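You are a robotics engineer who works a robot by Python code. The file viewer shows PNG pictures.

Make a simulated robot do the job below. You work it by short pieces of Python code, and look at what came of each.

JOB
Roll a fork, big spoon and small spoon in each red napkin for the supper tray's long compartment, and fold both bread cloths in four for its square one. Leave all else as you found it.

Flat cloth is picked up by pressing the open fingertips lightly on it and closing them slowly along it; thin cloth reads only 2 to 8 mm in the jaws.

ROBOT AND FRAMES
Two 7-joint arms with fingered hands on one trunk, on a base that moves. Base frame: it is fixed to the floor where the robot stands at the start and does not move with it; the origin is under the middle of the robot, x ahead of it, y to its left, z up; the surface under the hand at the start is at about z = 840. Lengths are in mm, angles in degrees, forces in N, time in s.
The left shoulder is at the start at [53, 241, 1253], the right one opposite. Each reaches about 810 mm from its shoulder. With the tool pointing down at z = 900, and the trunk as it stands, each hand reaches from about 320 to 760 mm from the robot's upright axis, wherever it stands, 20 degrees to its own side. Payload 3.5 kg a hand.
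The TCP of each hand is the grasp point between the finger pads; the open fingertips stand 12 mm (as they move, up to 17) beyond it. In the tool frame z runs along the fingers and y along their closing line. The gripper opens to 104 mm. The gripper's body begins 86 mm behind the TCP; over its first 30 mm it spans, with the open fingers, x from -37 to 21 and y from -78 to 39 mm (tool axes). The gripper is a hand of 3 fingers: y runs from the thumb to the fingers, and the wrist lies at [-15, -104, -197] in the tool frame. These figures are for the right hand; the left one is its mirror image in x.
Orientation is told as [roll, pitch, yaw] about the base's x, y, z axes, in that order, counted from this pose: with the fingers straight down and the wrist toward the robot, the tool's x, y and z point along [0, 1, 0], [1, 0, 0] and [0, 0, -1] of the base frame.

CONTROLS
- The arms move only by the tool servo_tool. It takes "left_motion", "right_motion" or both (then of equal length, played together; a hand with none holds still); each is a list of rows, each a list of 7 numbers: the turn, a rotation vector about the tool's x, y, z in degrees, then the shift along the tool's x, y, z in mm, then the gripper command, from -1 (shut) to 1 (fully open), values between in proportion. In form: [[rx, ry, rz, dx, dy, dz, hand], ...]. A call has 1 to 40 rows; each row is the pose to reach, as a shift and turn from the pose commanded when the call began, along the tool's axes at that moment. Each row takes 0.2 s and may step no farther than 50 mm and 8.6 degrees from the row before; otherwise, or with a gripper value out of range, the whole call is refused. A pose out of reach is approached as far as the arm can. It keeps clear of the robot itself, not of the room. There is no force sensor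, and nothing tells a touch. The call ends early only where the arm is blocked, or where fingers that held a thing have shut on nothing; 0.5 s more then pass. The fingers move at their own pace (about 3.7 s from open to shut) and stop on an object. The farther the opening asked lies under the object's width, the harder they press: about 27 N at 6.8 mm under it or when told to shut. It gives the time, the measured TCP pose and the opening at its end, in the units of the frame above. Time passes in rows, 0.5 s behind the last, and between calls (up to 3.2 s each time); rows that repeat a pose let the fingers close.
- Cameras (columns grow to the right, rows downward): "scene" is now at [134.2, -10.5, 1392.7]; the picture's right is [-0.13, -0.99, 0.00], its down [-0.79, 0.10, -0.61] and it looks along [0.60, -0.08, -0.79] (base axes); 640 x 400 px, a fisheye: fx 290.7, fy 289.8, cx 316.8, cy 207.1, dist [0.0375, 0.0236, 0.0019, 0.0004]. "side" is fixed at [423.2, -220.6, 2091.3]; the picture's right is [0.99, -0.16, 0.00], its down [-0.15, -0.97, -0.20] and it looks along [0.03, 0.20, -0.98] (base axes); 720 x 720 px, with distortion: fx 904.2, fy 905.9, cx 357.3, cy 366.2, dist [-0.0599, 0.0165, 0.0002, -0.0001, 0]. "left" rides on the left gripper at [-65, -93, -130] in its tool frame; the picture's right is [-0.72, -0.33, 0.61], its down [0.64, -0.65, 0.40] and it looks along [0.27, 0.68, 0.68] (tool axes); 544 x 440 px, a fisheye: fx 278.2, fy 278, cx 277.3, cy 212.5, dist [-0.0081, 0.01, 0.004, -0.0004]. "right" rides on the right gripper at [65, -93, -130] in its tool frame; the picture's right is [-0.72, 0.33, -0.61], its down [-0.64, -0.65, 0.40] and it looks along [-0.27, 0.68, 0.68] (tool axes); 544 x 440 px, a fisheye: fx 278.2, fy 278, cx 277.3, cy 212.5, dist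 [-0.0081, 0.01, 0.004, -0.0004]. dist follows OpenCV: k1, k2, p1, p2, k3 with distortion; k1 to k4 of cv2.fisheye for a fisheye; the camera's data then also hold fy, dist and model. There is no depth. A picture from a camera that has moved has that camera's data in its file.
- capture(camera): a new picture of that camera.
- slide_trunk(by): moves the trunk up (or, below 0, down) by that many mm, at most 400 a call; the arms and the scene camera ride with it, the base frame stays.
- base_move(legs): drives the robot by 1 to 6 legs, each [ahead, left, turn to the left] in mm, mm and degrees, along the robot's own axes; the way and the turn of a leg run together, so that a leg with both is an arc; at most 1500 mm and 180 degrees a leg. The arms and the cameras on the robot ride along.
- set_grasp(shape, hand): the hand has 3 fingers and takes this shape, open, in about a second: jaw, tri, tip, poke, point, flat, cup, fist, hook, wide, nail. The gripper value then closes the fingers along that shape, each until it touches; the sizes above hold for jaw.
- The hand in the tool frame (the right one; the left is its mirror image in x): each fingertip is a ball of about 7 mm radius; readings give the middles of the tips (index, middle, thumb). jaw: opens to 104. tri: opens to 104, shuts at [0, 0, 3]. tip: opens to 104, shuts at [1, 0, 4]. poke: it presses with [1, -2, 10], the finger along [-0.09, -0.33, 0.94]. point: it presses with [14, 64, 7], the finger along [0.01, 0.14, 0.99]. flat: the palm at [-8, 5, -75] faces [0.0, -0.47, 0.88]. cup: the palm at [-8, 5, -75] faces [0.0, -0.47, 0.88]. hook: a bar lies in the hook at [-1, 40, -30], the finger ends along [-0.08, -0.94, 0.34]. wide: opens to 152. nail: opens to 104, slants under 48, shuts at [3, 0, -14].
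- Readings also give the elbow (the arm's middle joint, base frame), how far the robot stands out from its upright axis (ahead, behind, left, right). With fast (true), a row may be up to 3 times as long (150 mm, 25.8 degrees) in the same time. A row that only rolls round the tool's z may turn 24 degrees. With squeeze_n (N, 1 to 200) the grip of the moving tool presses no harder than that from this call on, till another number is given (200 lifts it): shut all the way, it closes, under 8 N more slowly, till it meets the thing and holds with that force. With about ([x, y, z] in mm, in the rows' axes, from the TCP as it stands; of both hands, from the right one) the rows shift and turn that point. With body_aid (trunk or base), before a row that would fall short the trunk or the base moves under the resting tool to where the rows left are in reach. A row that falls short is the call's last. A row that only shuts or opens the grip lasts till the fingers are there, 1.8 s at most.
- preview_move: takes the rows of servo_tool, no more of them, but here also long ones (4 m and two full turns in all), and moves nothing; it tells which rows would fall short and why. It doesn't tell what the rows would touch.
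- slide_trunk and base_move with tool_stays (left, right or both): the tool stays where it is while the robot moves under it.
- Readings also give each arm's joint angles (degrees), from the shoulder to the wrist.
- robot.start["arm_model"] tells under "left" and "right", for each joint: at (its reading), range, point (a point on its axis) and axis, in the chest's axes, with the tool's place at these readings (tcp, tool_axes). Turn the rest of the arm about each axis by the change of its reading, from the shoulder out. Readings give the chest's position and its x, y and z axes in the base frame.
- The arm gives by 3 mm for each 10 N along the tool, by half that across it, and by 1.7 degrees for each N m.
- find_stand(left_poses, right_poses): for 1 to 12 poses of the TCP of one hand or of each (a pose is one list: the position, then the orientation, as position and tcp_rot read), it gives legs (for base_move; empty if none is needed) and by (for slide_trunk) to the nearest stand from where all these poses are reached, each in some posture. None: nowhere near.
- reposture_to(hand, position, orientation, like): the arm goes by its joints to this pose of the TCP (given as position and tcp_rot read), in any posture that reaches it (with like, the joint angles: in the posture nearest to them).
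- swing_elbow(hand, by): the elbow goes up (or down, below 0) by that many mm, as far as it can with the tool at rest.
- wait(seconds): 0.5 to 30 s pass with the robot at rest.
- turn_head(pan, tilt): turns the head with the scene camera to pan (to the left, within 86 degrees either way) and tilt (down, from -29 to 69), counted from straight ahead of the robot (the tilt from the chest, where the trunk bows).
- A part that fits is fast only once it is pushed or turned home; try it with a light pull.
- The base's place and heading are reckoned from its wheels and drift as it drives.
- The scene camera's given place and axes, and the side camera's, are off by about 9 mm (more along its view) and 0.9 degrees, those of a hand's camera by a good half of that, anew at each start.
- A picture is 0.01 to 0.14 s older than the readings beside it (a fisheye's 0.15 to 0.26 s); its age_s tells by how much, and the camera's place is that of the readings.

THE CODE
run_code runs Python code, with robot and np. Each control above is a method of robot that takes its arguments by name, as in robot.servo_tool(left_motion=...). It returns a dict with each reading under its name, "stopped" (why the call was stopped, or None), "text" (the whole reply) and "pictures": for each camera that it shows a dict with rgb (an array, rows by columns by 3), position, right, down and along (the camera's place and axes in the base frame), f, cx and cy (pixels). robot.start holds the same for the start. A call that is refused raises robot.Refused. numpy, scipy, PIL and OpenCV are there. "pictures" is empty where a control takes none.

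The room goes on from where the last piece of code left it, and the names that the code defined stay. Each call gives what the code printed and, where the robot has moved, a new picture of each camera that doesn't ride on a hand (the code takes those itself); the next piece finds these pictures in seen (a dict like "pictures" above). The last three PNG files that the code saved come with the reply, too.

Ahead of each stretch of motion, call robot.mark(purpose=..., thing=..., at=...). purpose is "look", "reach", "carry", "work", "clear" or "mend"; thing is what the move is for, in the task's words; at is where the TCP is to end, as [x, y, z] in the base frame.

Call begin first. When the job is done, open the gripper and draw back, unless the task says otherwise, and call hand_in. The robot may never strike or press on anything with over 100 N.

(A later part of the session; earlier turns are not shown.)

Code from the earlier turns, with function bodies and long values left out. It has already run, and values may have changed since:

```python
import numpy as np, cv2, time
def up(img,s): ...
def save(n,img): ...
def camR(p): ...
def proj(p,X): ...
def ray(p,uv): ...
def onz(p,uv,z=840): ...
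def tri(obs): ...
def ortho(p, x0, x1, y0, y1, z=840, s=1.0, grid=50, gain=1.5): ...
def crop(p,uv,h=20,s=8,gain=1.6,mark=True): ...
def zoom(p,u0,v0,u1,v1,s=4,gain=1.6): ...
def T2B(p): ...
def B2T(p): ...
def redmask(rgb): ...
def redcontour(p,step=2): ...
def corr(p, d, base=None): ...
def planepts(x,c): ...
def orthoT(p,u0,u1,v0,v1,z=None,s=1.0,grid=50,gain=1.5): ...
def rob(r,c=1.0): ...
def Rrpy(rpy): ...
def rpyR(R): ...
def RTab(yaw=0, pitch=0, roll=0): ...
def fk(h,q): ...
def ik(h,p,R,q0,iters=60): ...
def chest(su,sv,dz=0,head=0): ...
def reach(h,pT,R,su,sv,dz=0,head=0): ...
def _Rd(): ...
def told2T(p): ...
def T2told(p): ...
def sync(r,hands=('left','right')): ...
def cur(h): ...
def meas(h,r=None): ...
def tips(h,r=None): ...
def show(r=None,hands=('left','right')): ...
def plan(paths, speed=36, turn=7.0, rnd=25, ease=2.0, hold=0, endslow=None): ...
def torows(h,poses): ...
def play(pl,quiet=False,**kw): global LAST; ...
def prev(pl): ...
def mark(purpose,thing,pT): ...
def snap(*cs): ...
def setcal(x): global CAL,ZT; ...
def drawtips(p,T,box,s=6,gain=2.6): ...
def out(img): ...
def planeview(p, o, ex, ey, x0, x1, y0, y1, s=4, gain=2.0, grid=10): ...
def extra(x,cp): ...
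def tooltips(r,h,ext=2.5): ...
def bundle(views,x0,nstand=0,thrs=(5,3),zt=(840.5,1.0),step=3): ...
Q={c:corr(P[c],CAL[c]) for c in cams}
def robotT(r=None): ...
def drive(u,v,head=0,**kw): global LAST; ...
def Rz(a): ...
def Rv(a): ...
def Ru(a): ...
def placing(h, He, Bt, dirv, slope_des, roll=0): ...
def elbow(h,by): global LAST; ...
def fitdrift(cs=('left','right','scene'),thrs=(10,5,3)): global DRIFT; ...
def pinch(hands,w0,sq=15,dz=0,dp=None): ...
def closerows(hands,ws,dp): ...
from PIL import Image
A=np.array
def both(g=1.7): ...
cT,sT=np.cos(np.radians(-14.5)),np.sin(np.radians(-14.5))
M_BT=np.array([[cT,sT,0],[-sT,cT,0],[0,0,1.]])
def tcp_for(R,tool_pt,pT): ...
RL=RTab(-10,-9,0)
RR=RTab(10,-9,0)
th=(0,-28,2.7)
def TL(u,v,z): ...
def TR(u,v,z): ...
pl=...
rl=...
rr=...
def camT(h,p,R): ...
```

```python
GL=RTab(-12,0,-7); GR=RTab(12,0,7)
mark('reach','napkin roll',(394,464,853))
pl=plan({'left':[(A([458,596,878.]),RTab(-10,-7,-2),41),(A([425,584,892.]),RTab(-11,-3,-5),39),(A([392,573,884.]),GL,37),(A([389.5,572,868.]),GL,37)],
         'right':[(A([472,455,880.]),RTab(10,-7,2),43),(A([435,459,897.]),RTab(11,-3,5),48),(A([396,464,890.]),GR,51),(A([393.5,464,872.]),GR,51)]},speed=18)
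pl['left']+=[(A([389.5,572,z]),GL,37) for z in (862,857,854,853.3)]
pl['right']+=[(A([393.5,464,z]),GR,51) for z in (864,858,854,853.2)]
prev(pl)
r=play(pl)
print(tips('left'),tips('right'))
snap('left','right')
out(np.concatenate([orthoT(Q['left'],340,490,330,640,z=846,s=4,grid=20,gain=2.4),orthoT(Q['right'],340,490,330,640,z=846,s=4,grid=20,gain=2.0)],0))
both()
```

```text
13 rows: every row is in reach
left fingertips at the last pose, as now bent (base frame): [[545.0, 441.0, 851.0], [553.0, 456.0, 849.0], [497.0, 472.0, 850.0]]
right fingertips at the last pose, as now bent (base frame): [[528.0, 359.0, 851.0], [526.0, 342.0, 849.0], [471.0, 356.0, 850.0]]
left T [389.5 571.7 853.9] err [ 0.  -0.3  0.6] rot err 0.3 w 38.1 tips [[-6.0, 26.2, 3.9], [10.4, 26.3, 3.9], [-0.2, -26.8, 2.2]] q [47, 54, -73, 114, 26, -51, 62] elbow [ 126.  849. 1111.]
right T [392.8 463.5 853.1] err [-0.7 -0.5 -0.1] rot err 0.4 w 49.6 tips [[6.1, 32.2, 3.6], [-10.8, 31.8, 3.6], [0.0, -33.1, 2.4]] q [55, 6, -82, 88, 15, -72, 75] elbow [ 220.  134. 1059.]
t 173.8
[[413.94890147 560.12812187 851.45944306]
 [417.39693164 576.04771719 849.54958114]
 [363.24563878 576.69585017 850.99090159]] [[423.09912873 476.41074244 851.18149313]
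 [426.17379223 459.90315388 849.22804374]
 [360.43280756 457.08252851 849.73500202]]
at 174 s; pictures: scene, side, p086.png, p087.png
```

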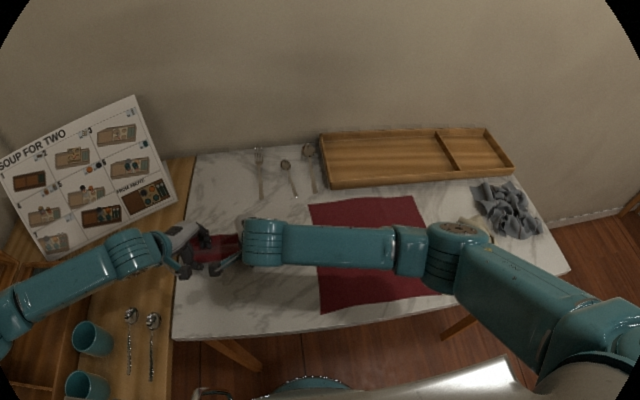

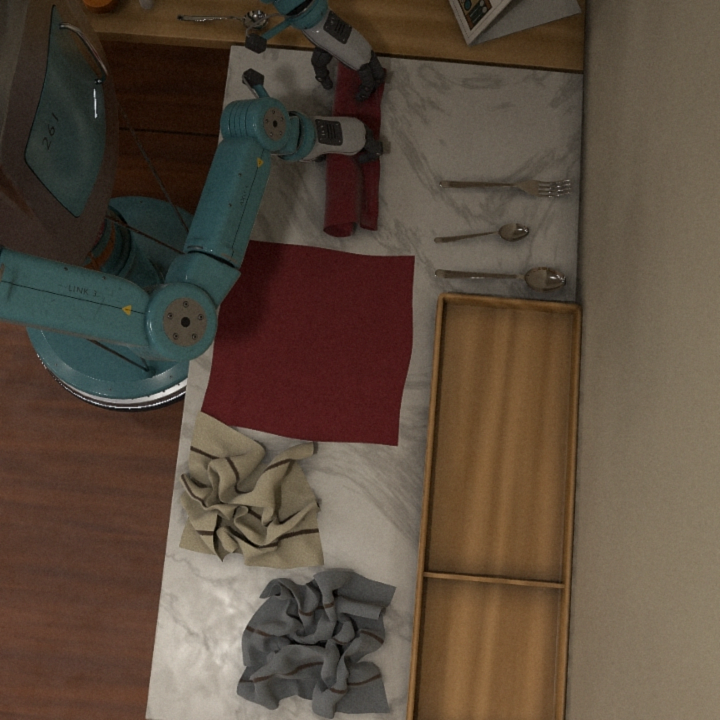

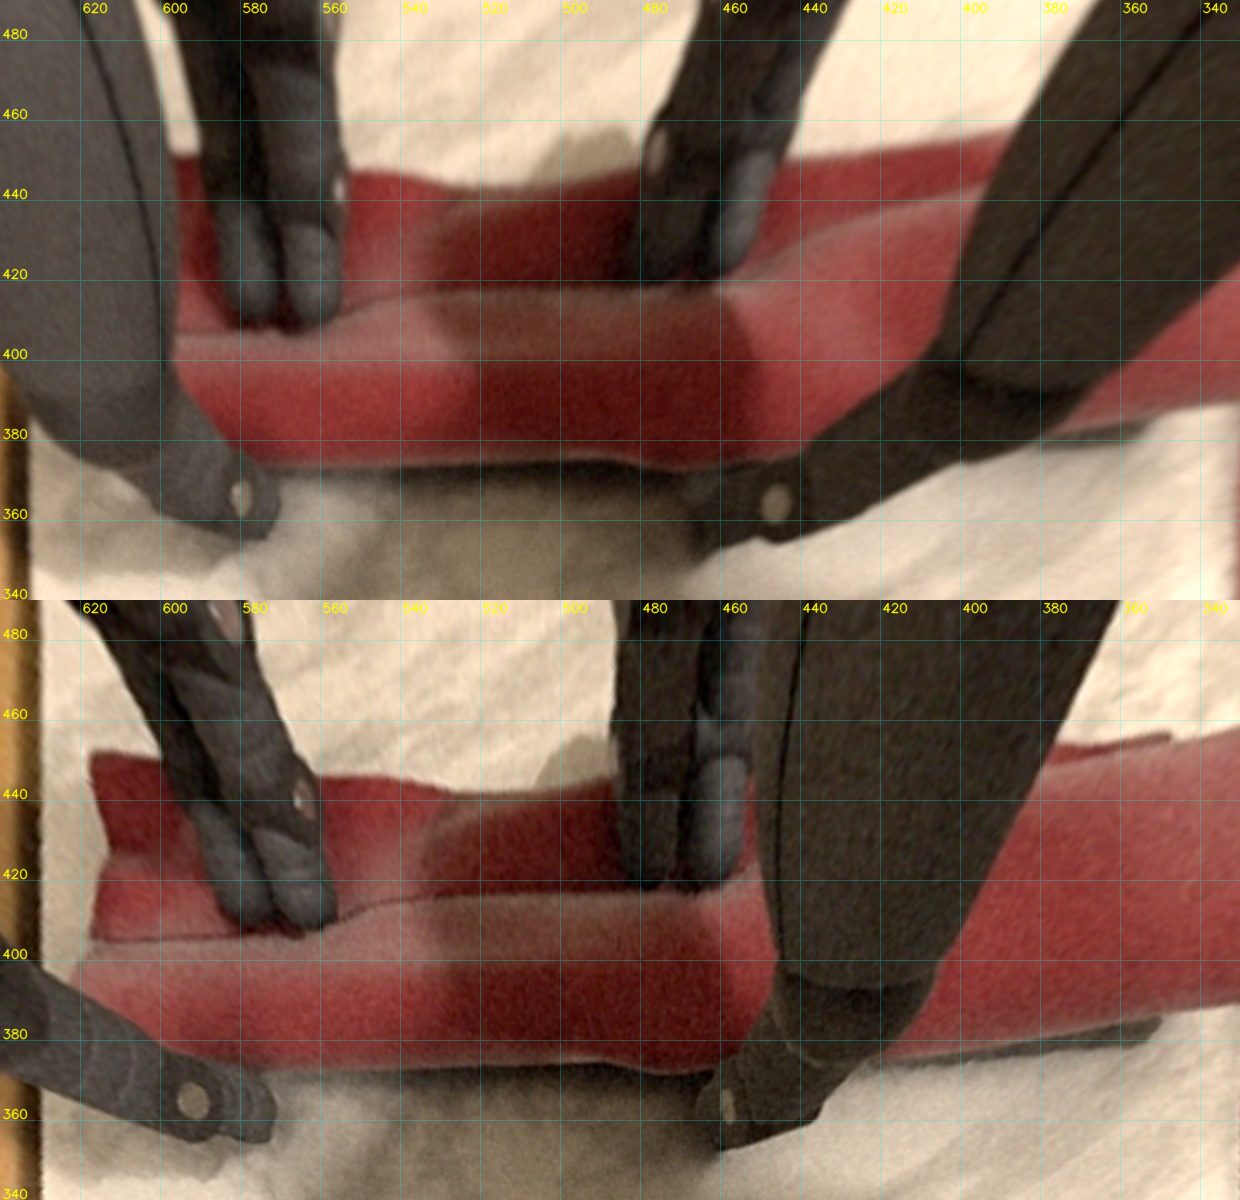

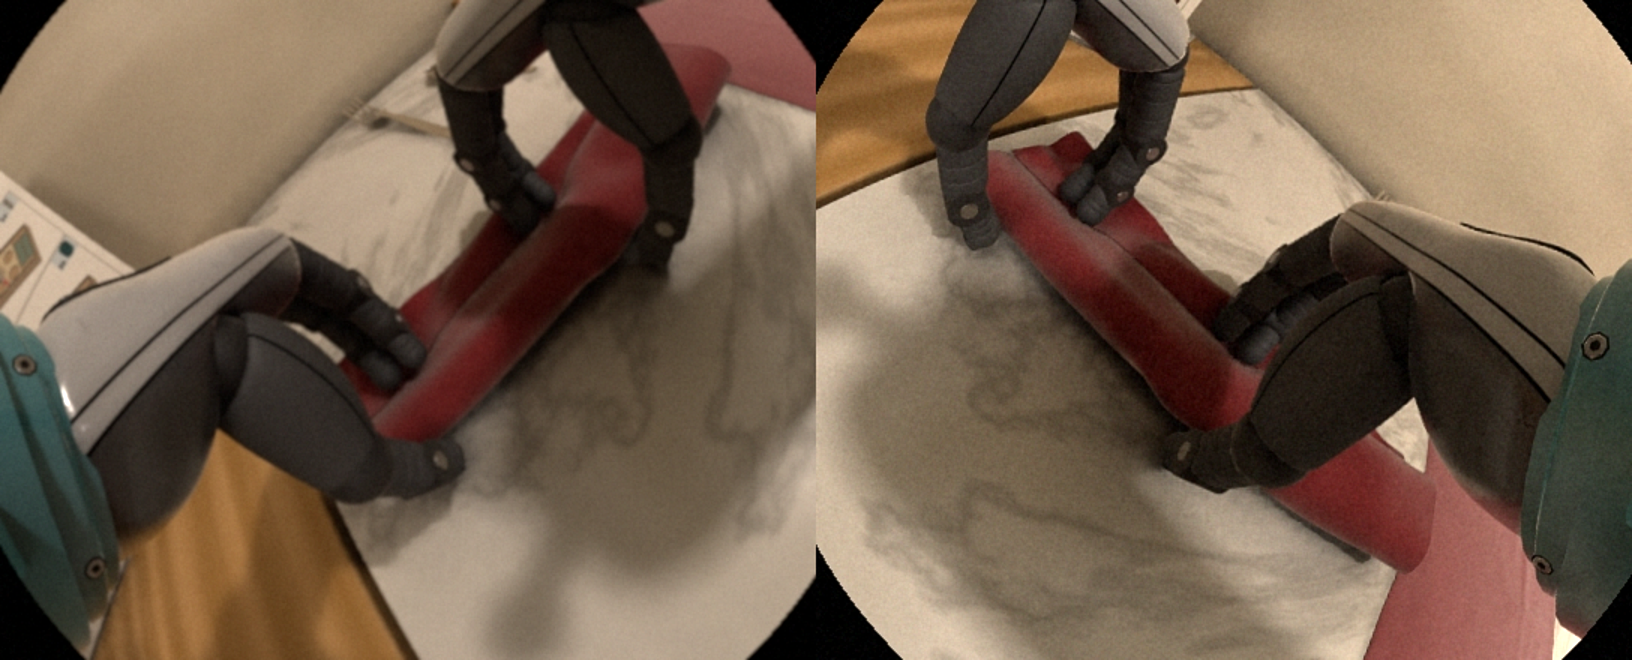

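```python
wl=[33,29,25,21,17,13,8,0,0,0]; wr=[45,39,33,27,21,15,8,0,0,0]
r=play({'left':[(A([389,572,853.3]),GL,w) for w in wl],'right':[(A([393.5,464,853.0]),GR,w) for w in wr]},squeeze_n=12)
snap('left','right'); both()
```

```text
left T [389.  571.4 855.6] err [-0.  -0.6  2.3] rot err 0.4 w 10.2 tips [[-5.6, 8.7, 3.0], [11.7, 9.0, 2.1], [-1.3, -6.1, 1.3]] q [47, 55, -73, 114, 26, -51, 62] elbow [ 125.  849. 1112.]
right T [392.3 463.9 854.5] err [-1.2 -0.1  1.5] rot err 0.2 w 17.1 tips [[5.8, 10.7, 2.7], [-10.5, 15.5, 3.3], [0.2, -10.5, 0.1]] q [55, 6, -82, 89, 15, -72, 75] elbow [ 220.  134. 1059.]
t 176.9
at 177 s; pictures: scene, side, p088.png
```

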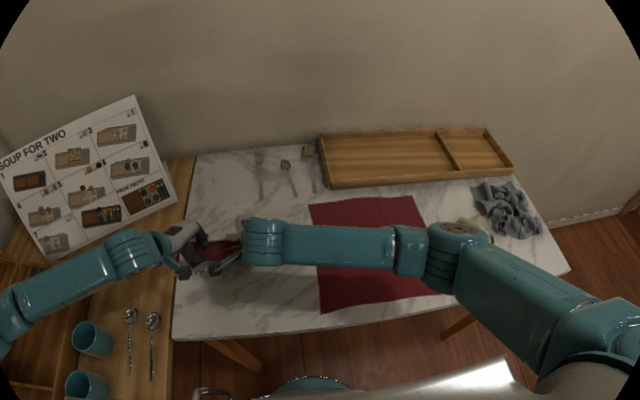

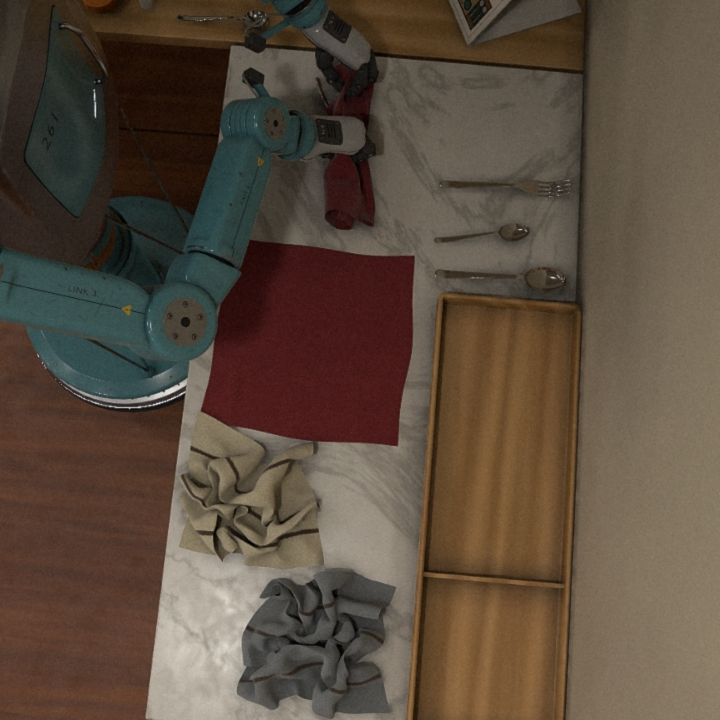

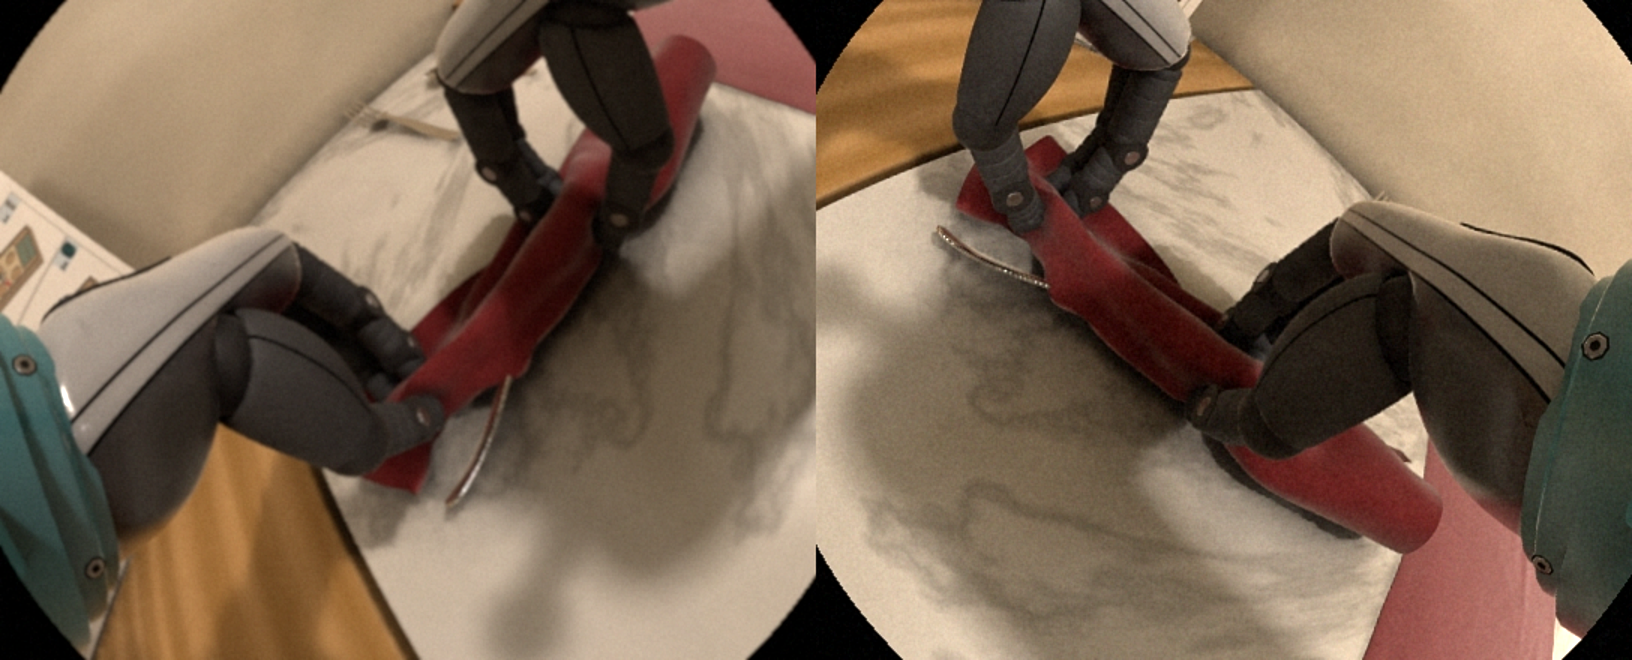

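```python
snap('left','right','side','scene')
out(np.concatenate([zoom(Q['left'],220,160,420,360,s=4.5,gain=2.6),zoom(Q['right'],60,90,260,290,s=4.5,gain=2.0)],1))
out(np.concatenate([orthoT(Q['left'],330,470,330,640,z=846,s=4,grid=20,gain=2.4),orthoT(Q['side'],330,470,330,640,z=846,s=4,grid=20,gain=2.0)],0))
out(np.concatenate([zoom(Q['left'],340,0,544,200,s=4.5,gain=2.6),zoom(Q['right'],230,200,430,400,s=4.5,gain=2.0)],1))
```

```text
at 178 s; pictures: p089.png, p090.png, p091.png
```

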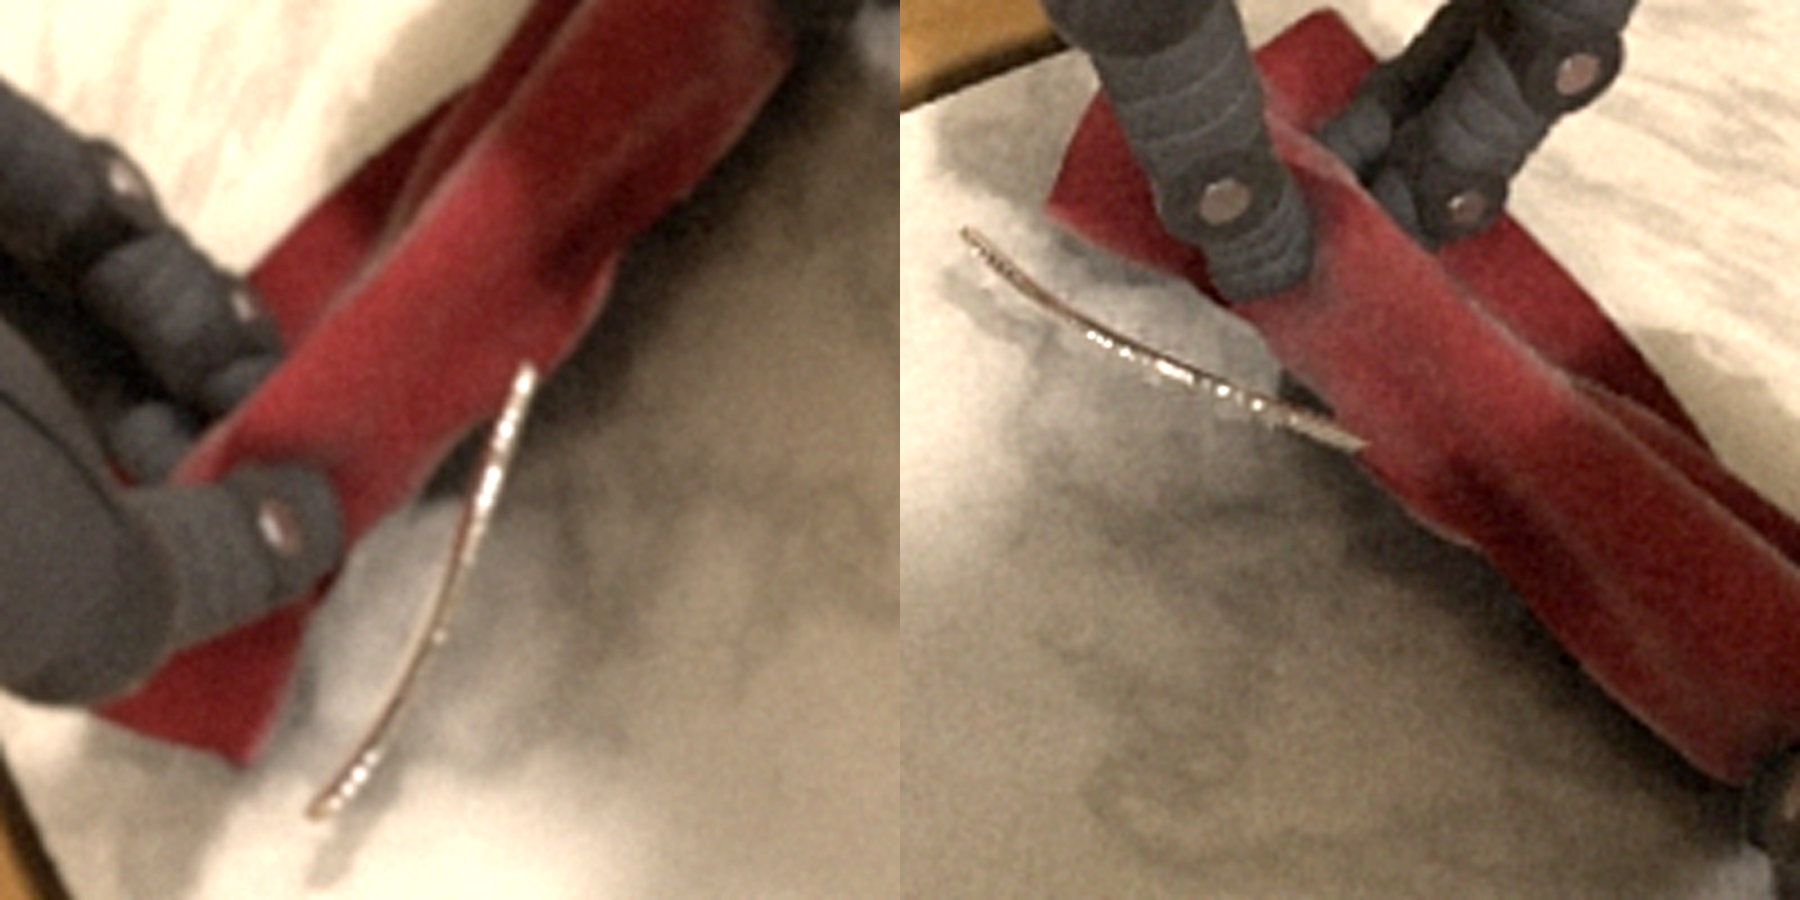

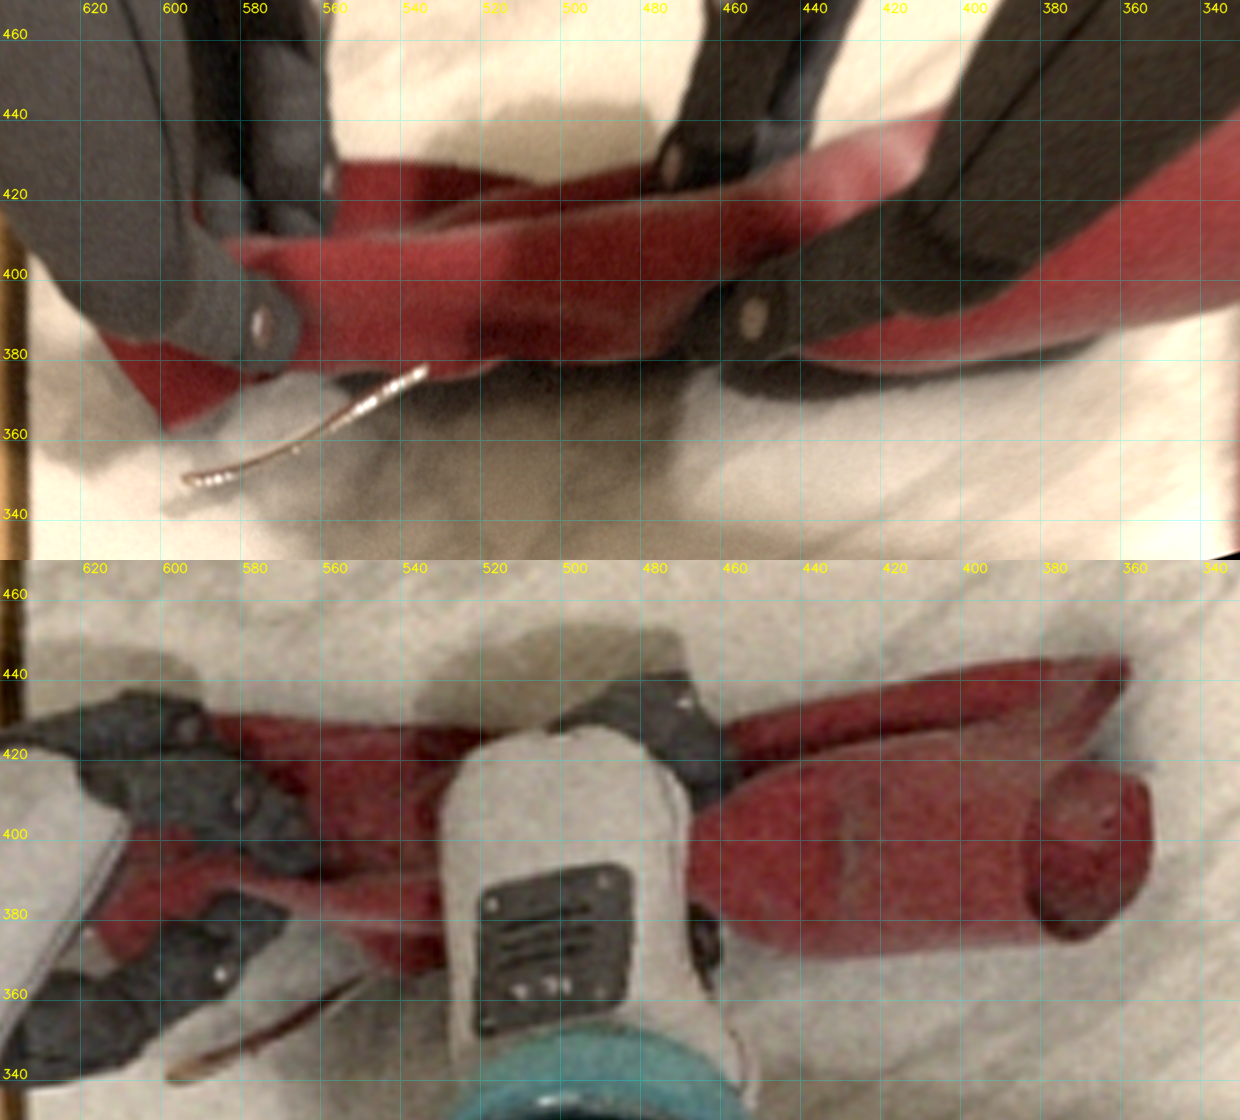

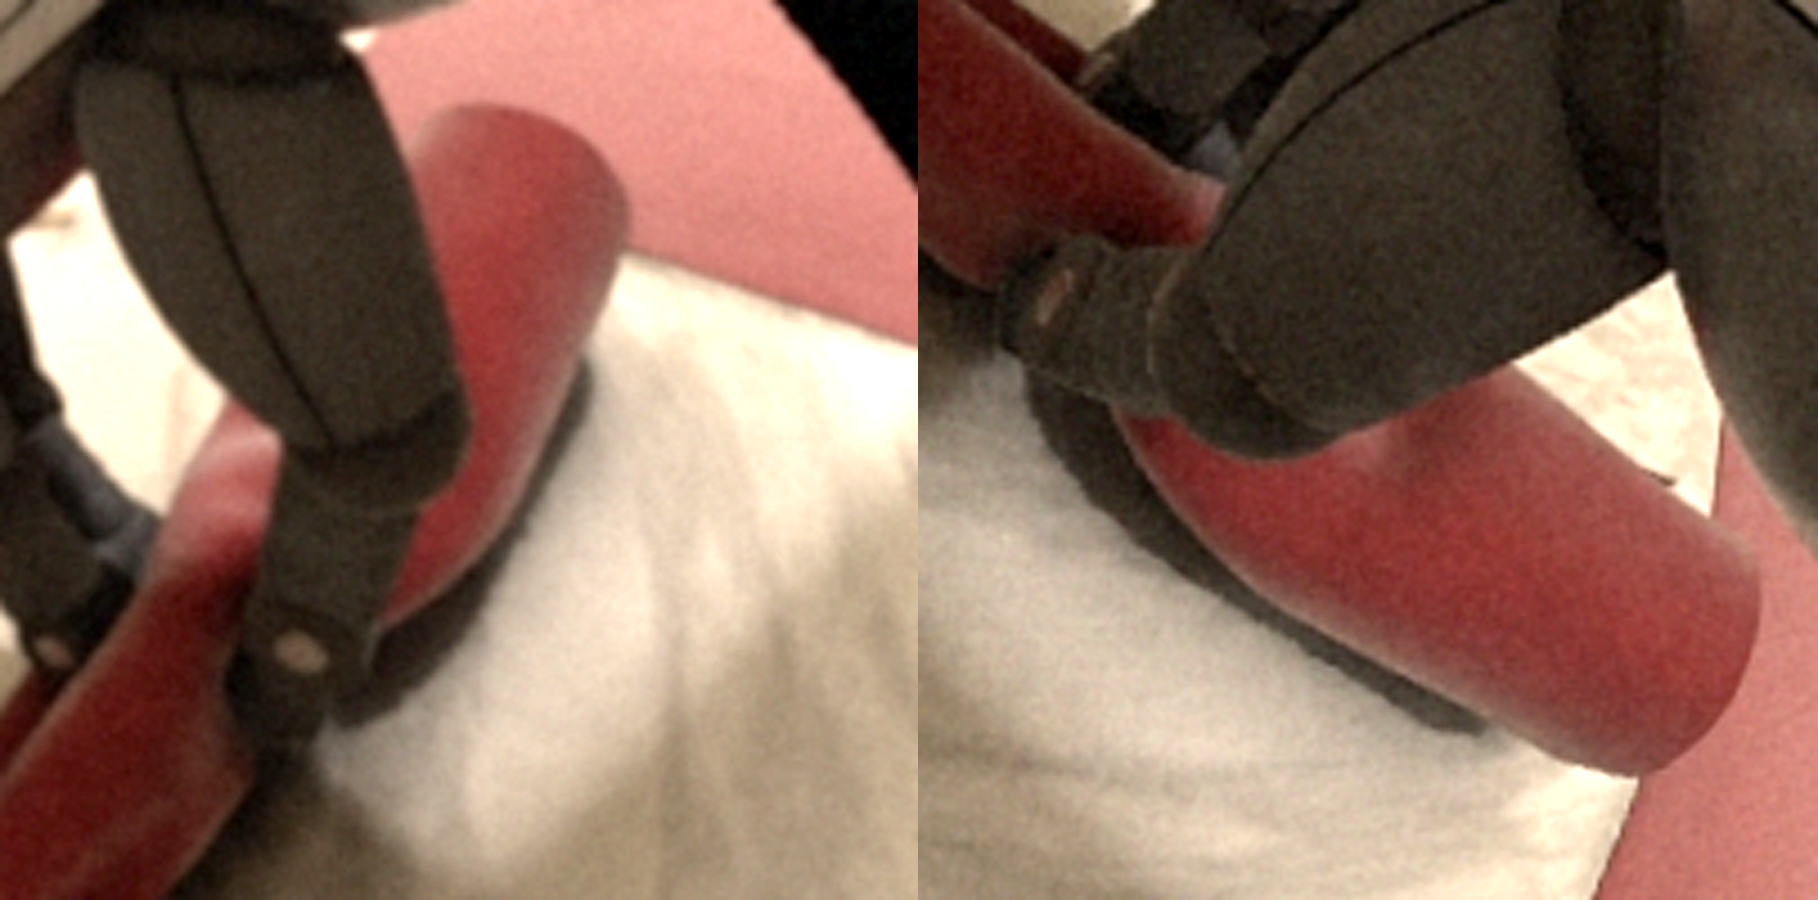

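```python
import os,glob
fs=sorted(glob.glob('p0*.png')); print(os.getcwd(),len(fs))
from PIL import ImageDraw
ims=[]
for f in fs[40:67]:
    im=Image.open(f).convert('RGB'); im.thumbnail((330,240)); c=Image.new('RGB',(330,240)); c.paste(im); ImageDraw.Draw(c).text((2,2),f,fill=(255,255,0)); ims.append(np.array(c))
while len(ims)%6: ims.append(np.zeros_like(ims[0]))
out(np.concatenate([np.concatenate(ims[i:i+6],1) for i in range(0,len(ims),6)],0))
```

```text
/workdir/runs/start0 91
at 178 s; pictures: p092.png
```

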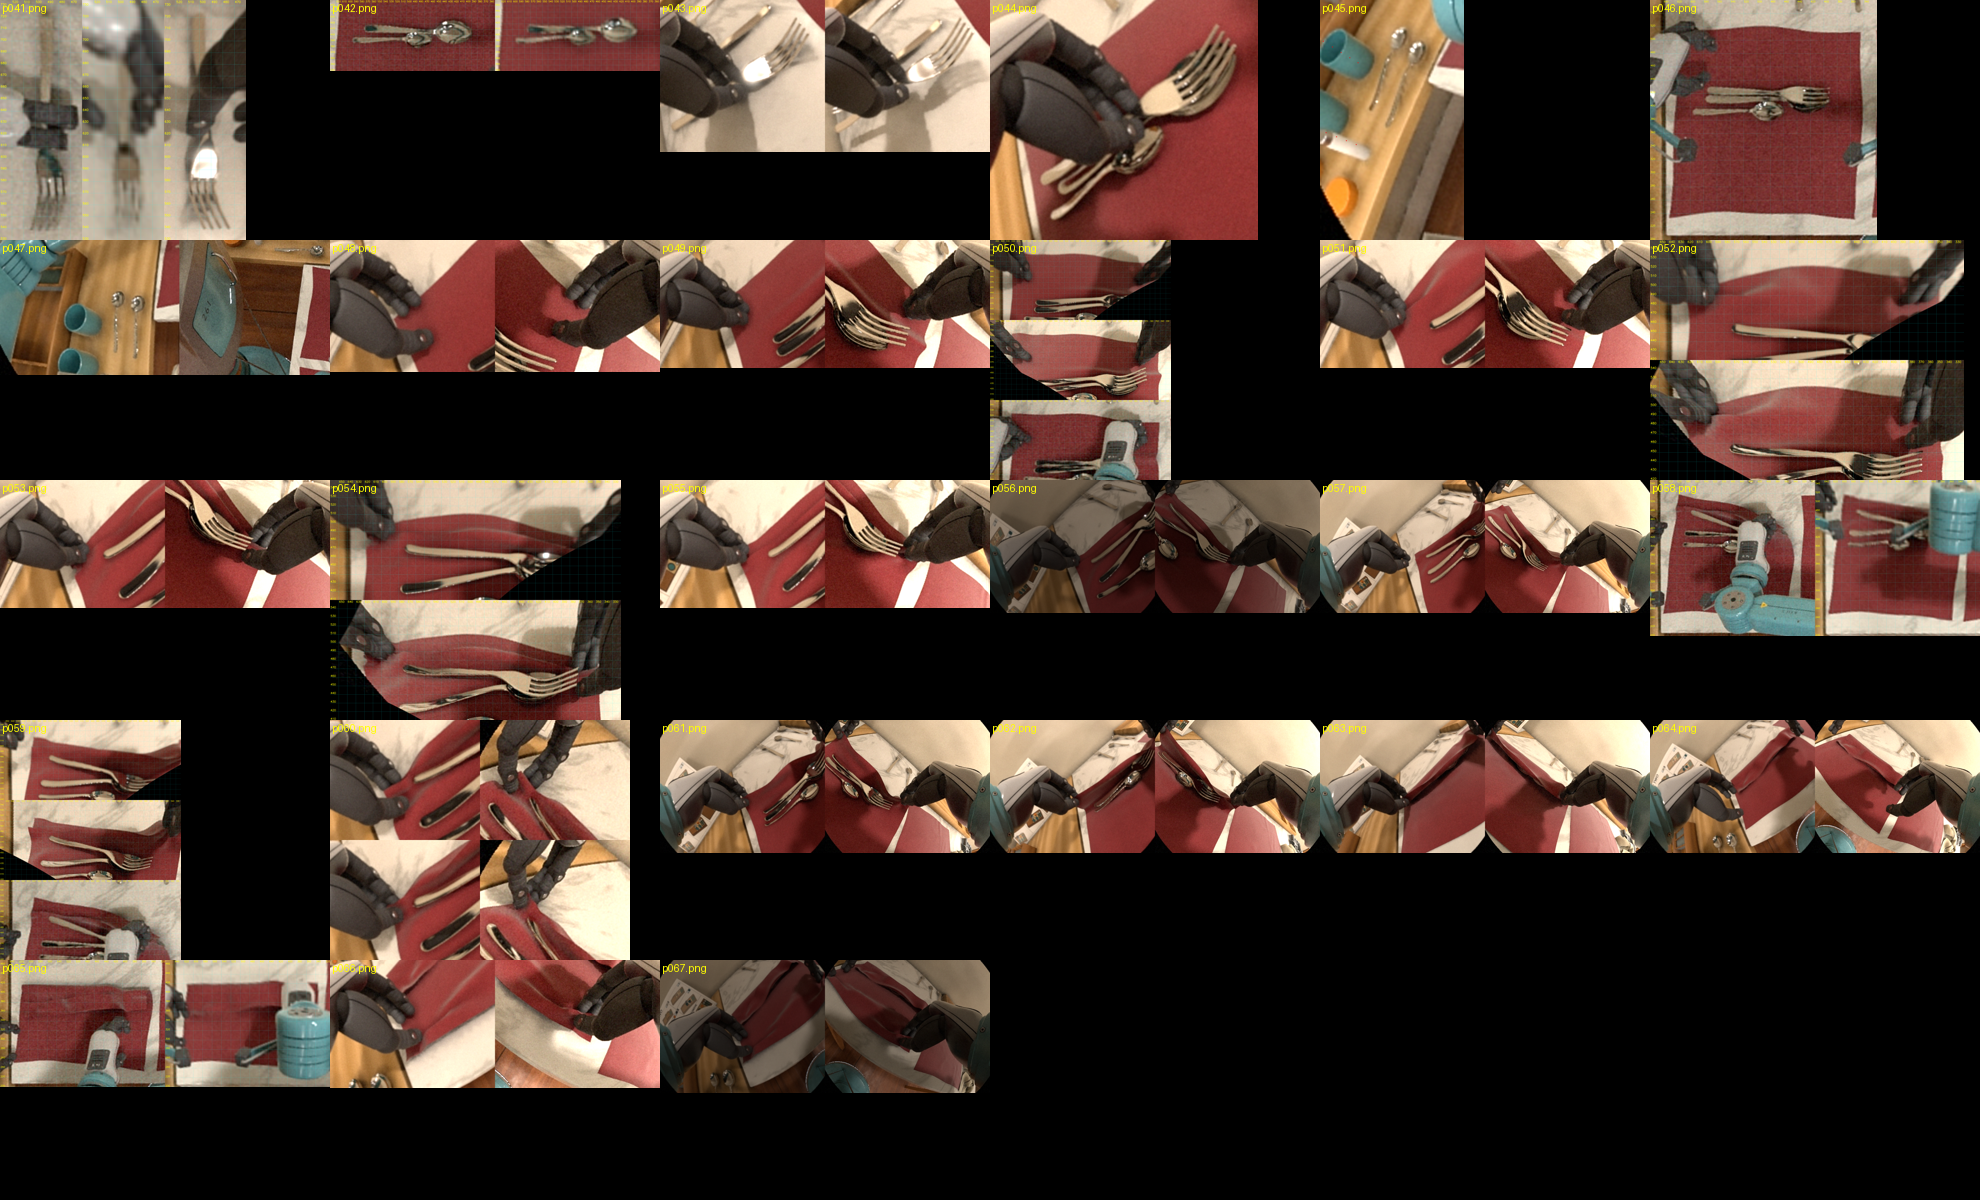

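View /workdir/runs/start0/p046.png

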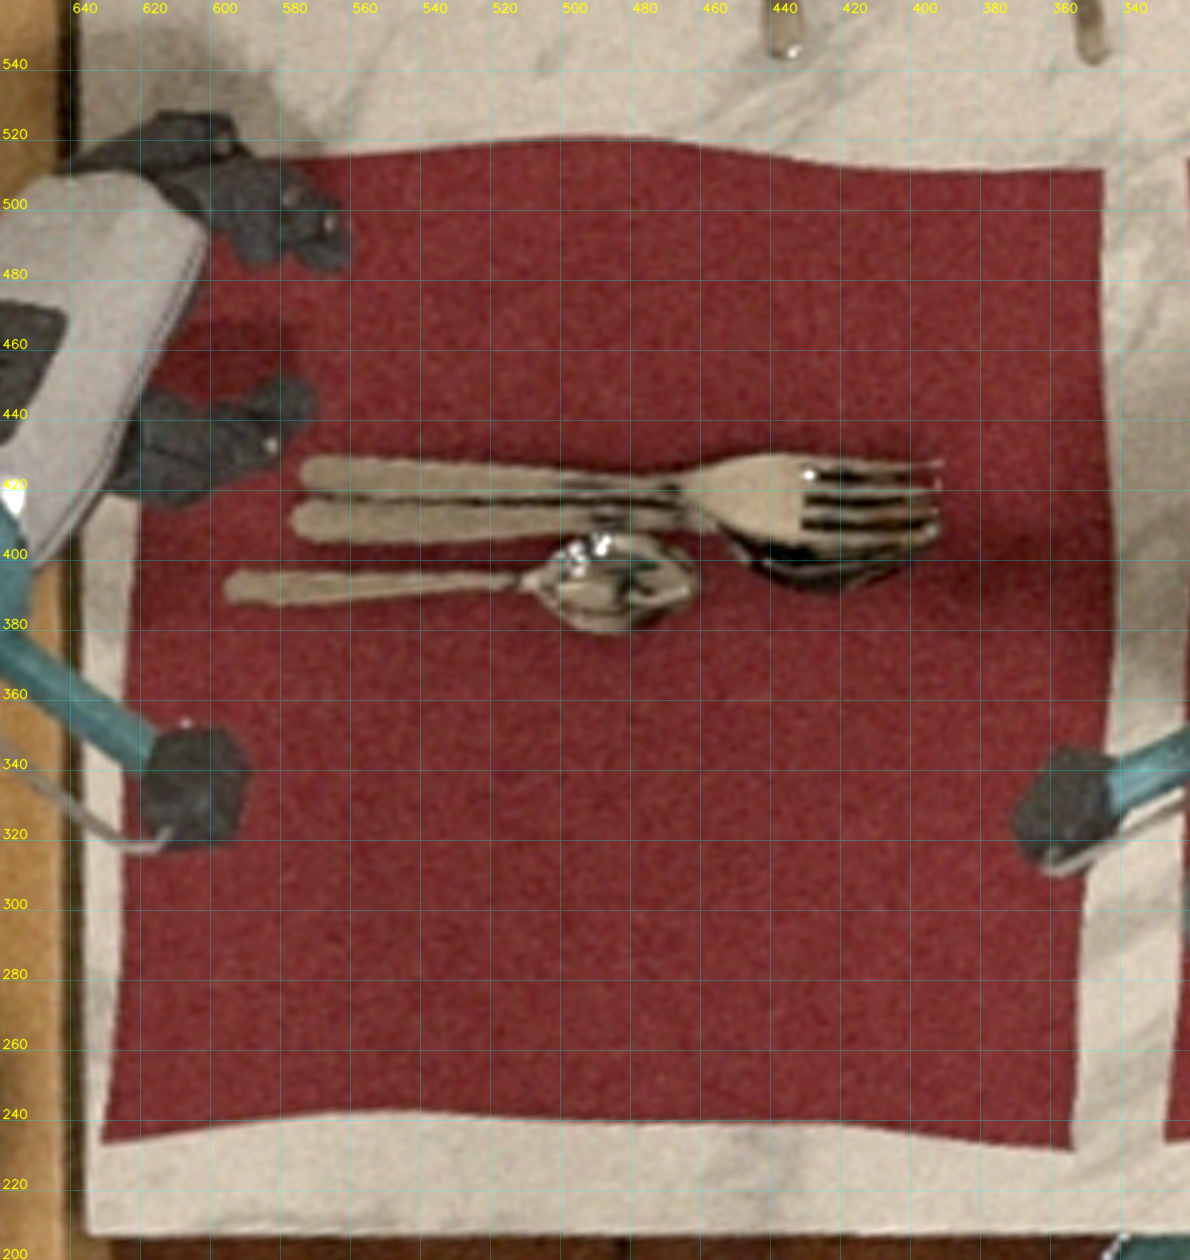

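View /workdir/runs/start0/p062.png

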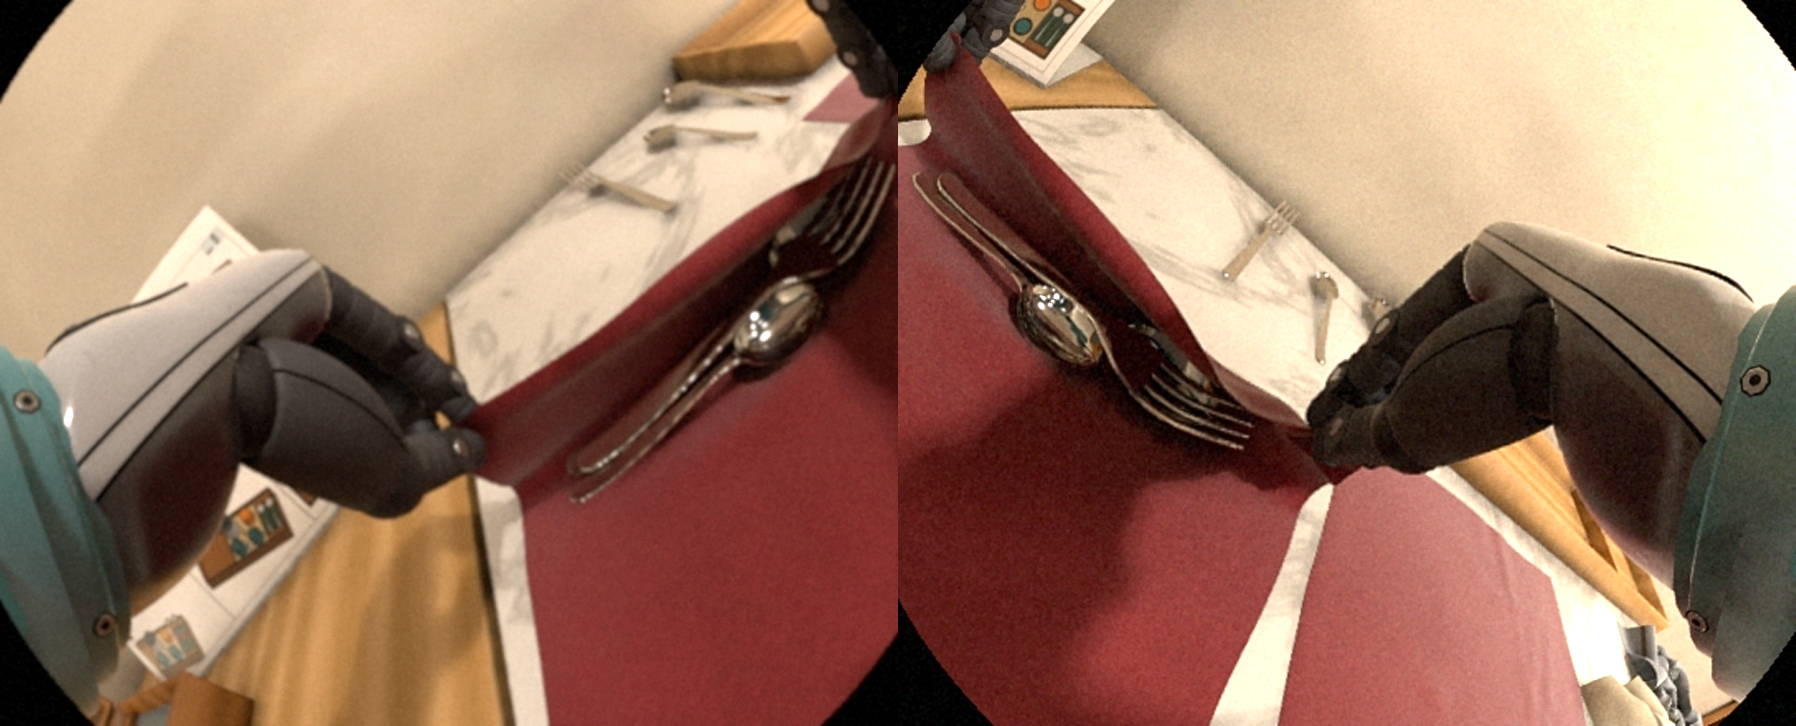

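```python
mark('mend','small spoon',(392,578,900))
rl=[(A([390,572,854.5]),GL,0),(A([391,572,855]),GL,16),(A([392,572,858]),GL,24),(A([393,573,868]),GL,28),(A([393,575,882]),GL,30),(A([392,578,896]),GL,30),(A([392,578,900]),GL,30)]
r=play({'left':rl},squeeze_n=12)
snap('left','right'); both()
rr=[(A([393.5,464,853.5]),GR,w) for w in (16,20,24,28,33,39,45)]+[(A([393.5,463,860]),GR,50),(A([393.5,460,875]),GR,50),(A([393.5,455,890]),GR,50),(A([393.5,452,900]),GR,50)]
r=play({'right':rr},squeeze_n=12)
snap('left','right','side'); both()
out(np.concatenate([orthoT(Q['left'],330,470,330,640,z=846,s=4,grid=20,gain=2.4),orthoT(Q['side'],330,470,330,640,z=846,s=4,grid=20,gain=2.0)],0))
```

```text
left T [391.6 578.2 900.7] err [-0.4  0.2  0.7] rot err 0.3 w 29.8 tips [[-5.7, 22.6, 4.4], [11.8, 22.4, 3.6], [0.8, -23.4, 3.0]] q [51, 58, -71, 119, 33, -56, 59] elbow [ 126.  860. 1132.]
t 180.1
right T [392.4 452.4 900. ] err [-1.1  0.4  0. ] rot err 0.2 w 48.4 tips [[6.5, 32.5, 4.4], [-10.7, 31.6, 4.1], [-0.1, -32.9, 3.4]] q [58, 9, -79, 96, 19, -78, 73] elbow [ 230.  120. 1072.]
t 185.3
at 185 s; pictures: scene, side, p093.png, p094.png, p095.png
```

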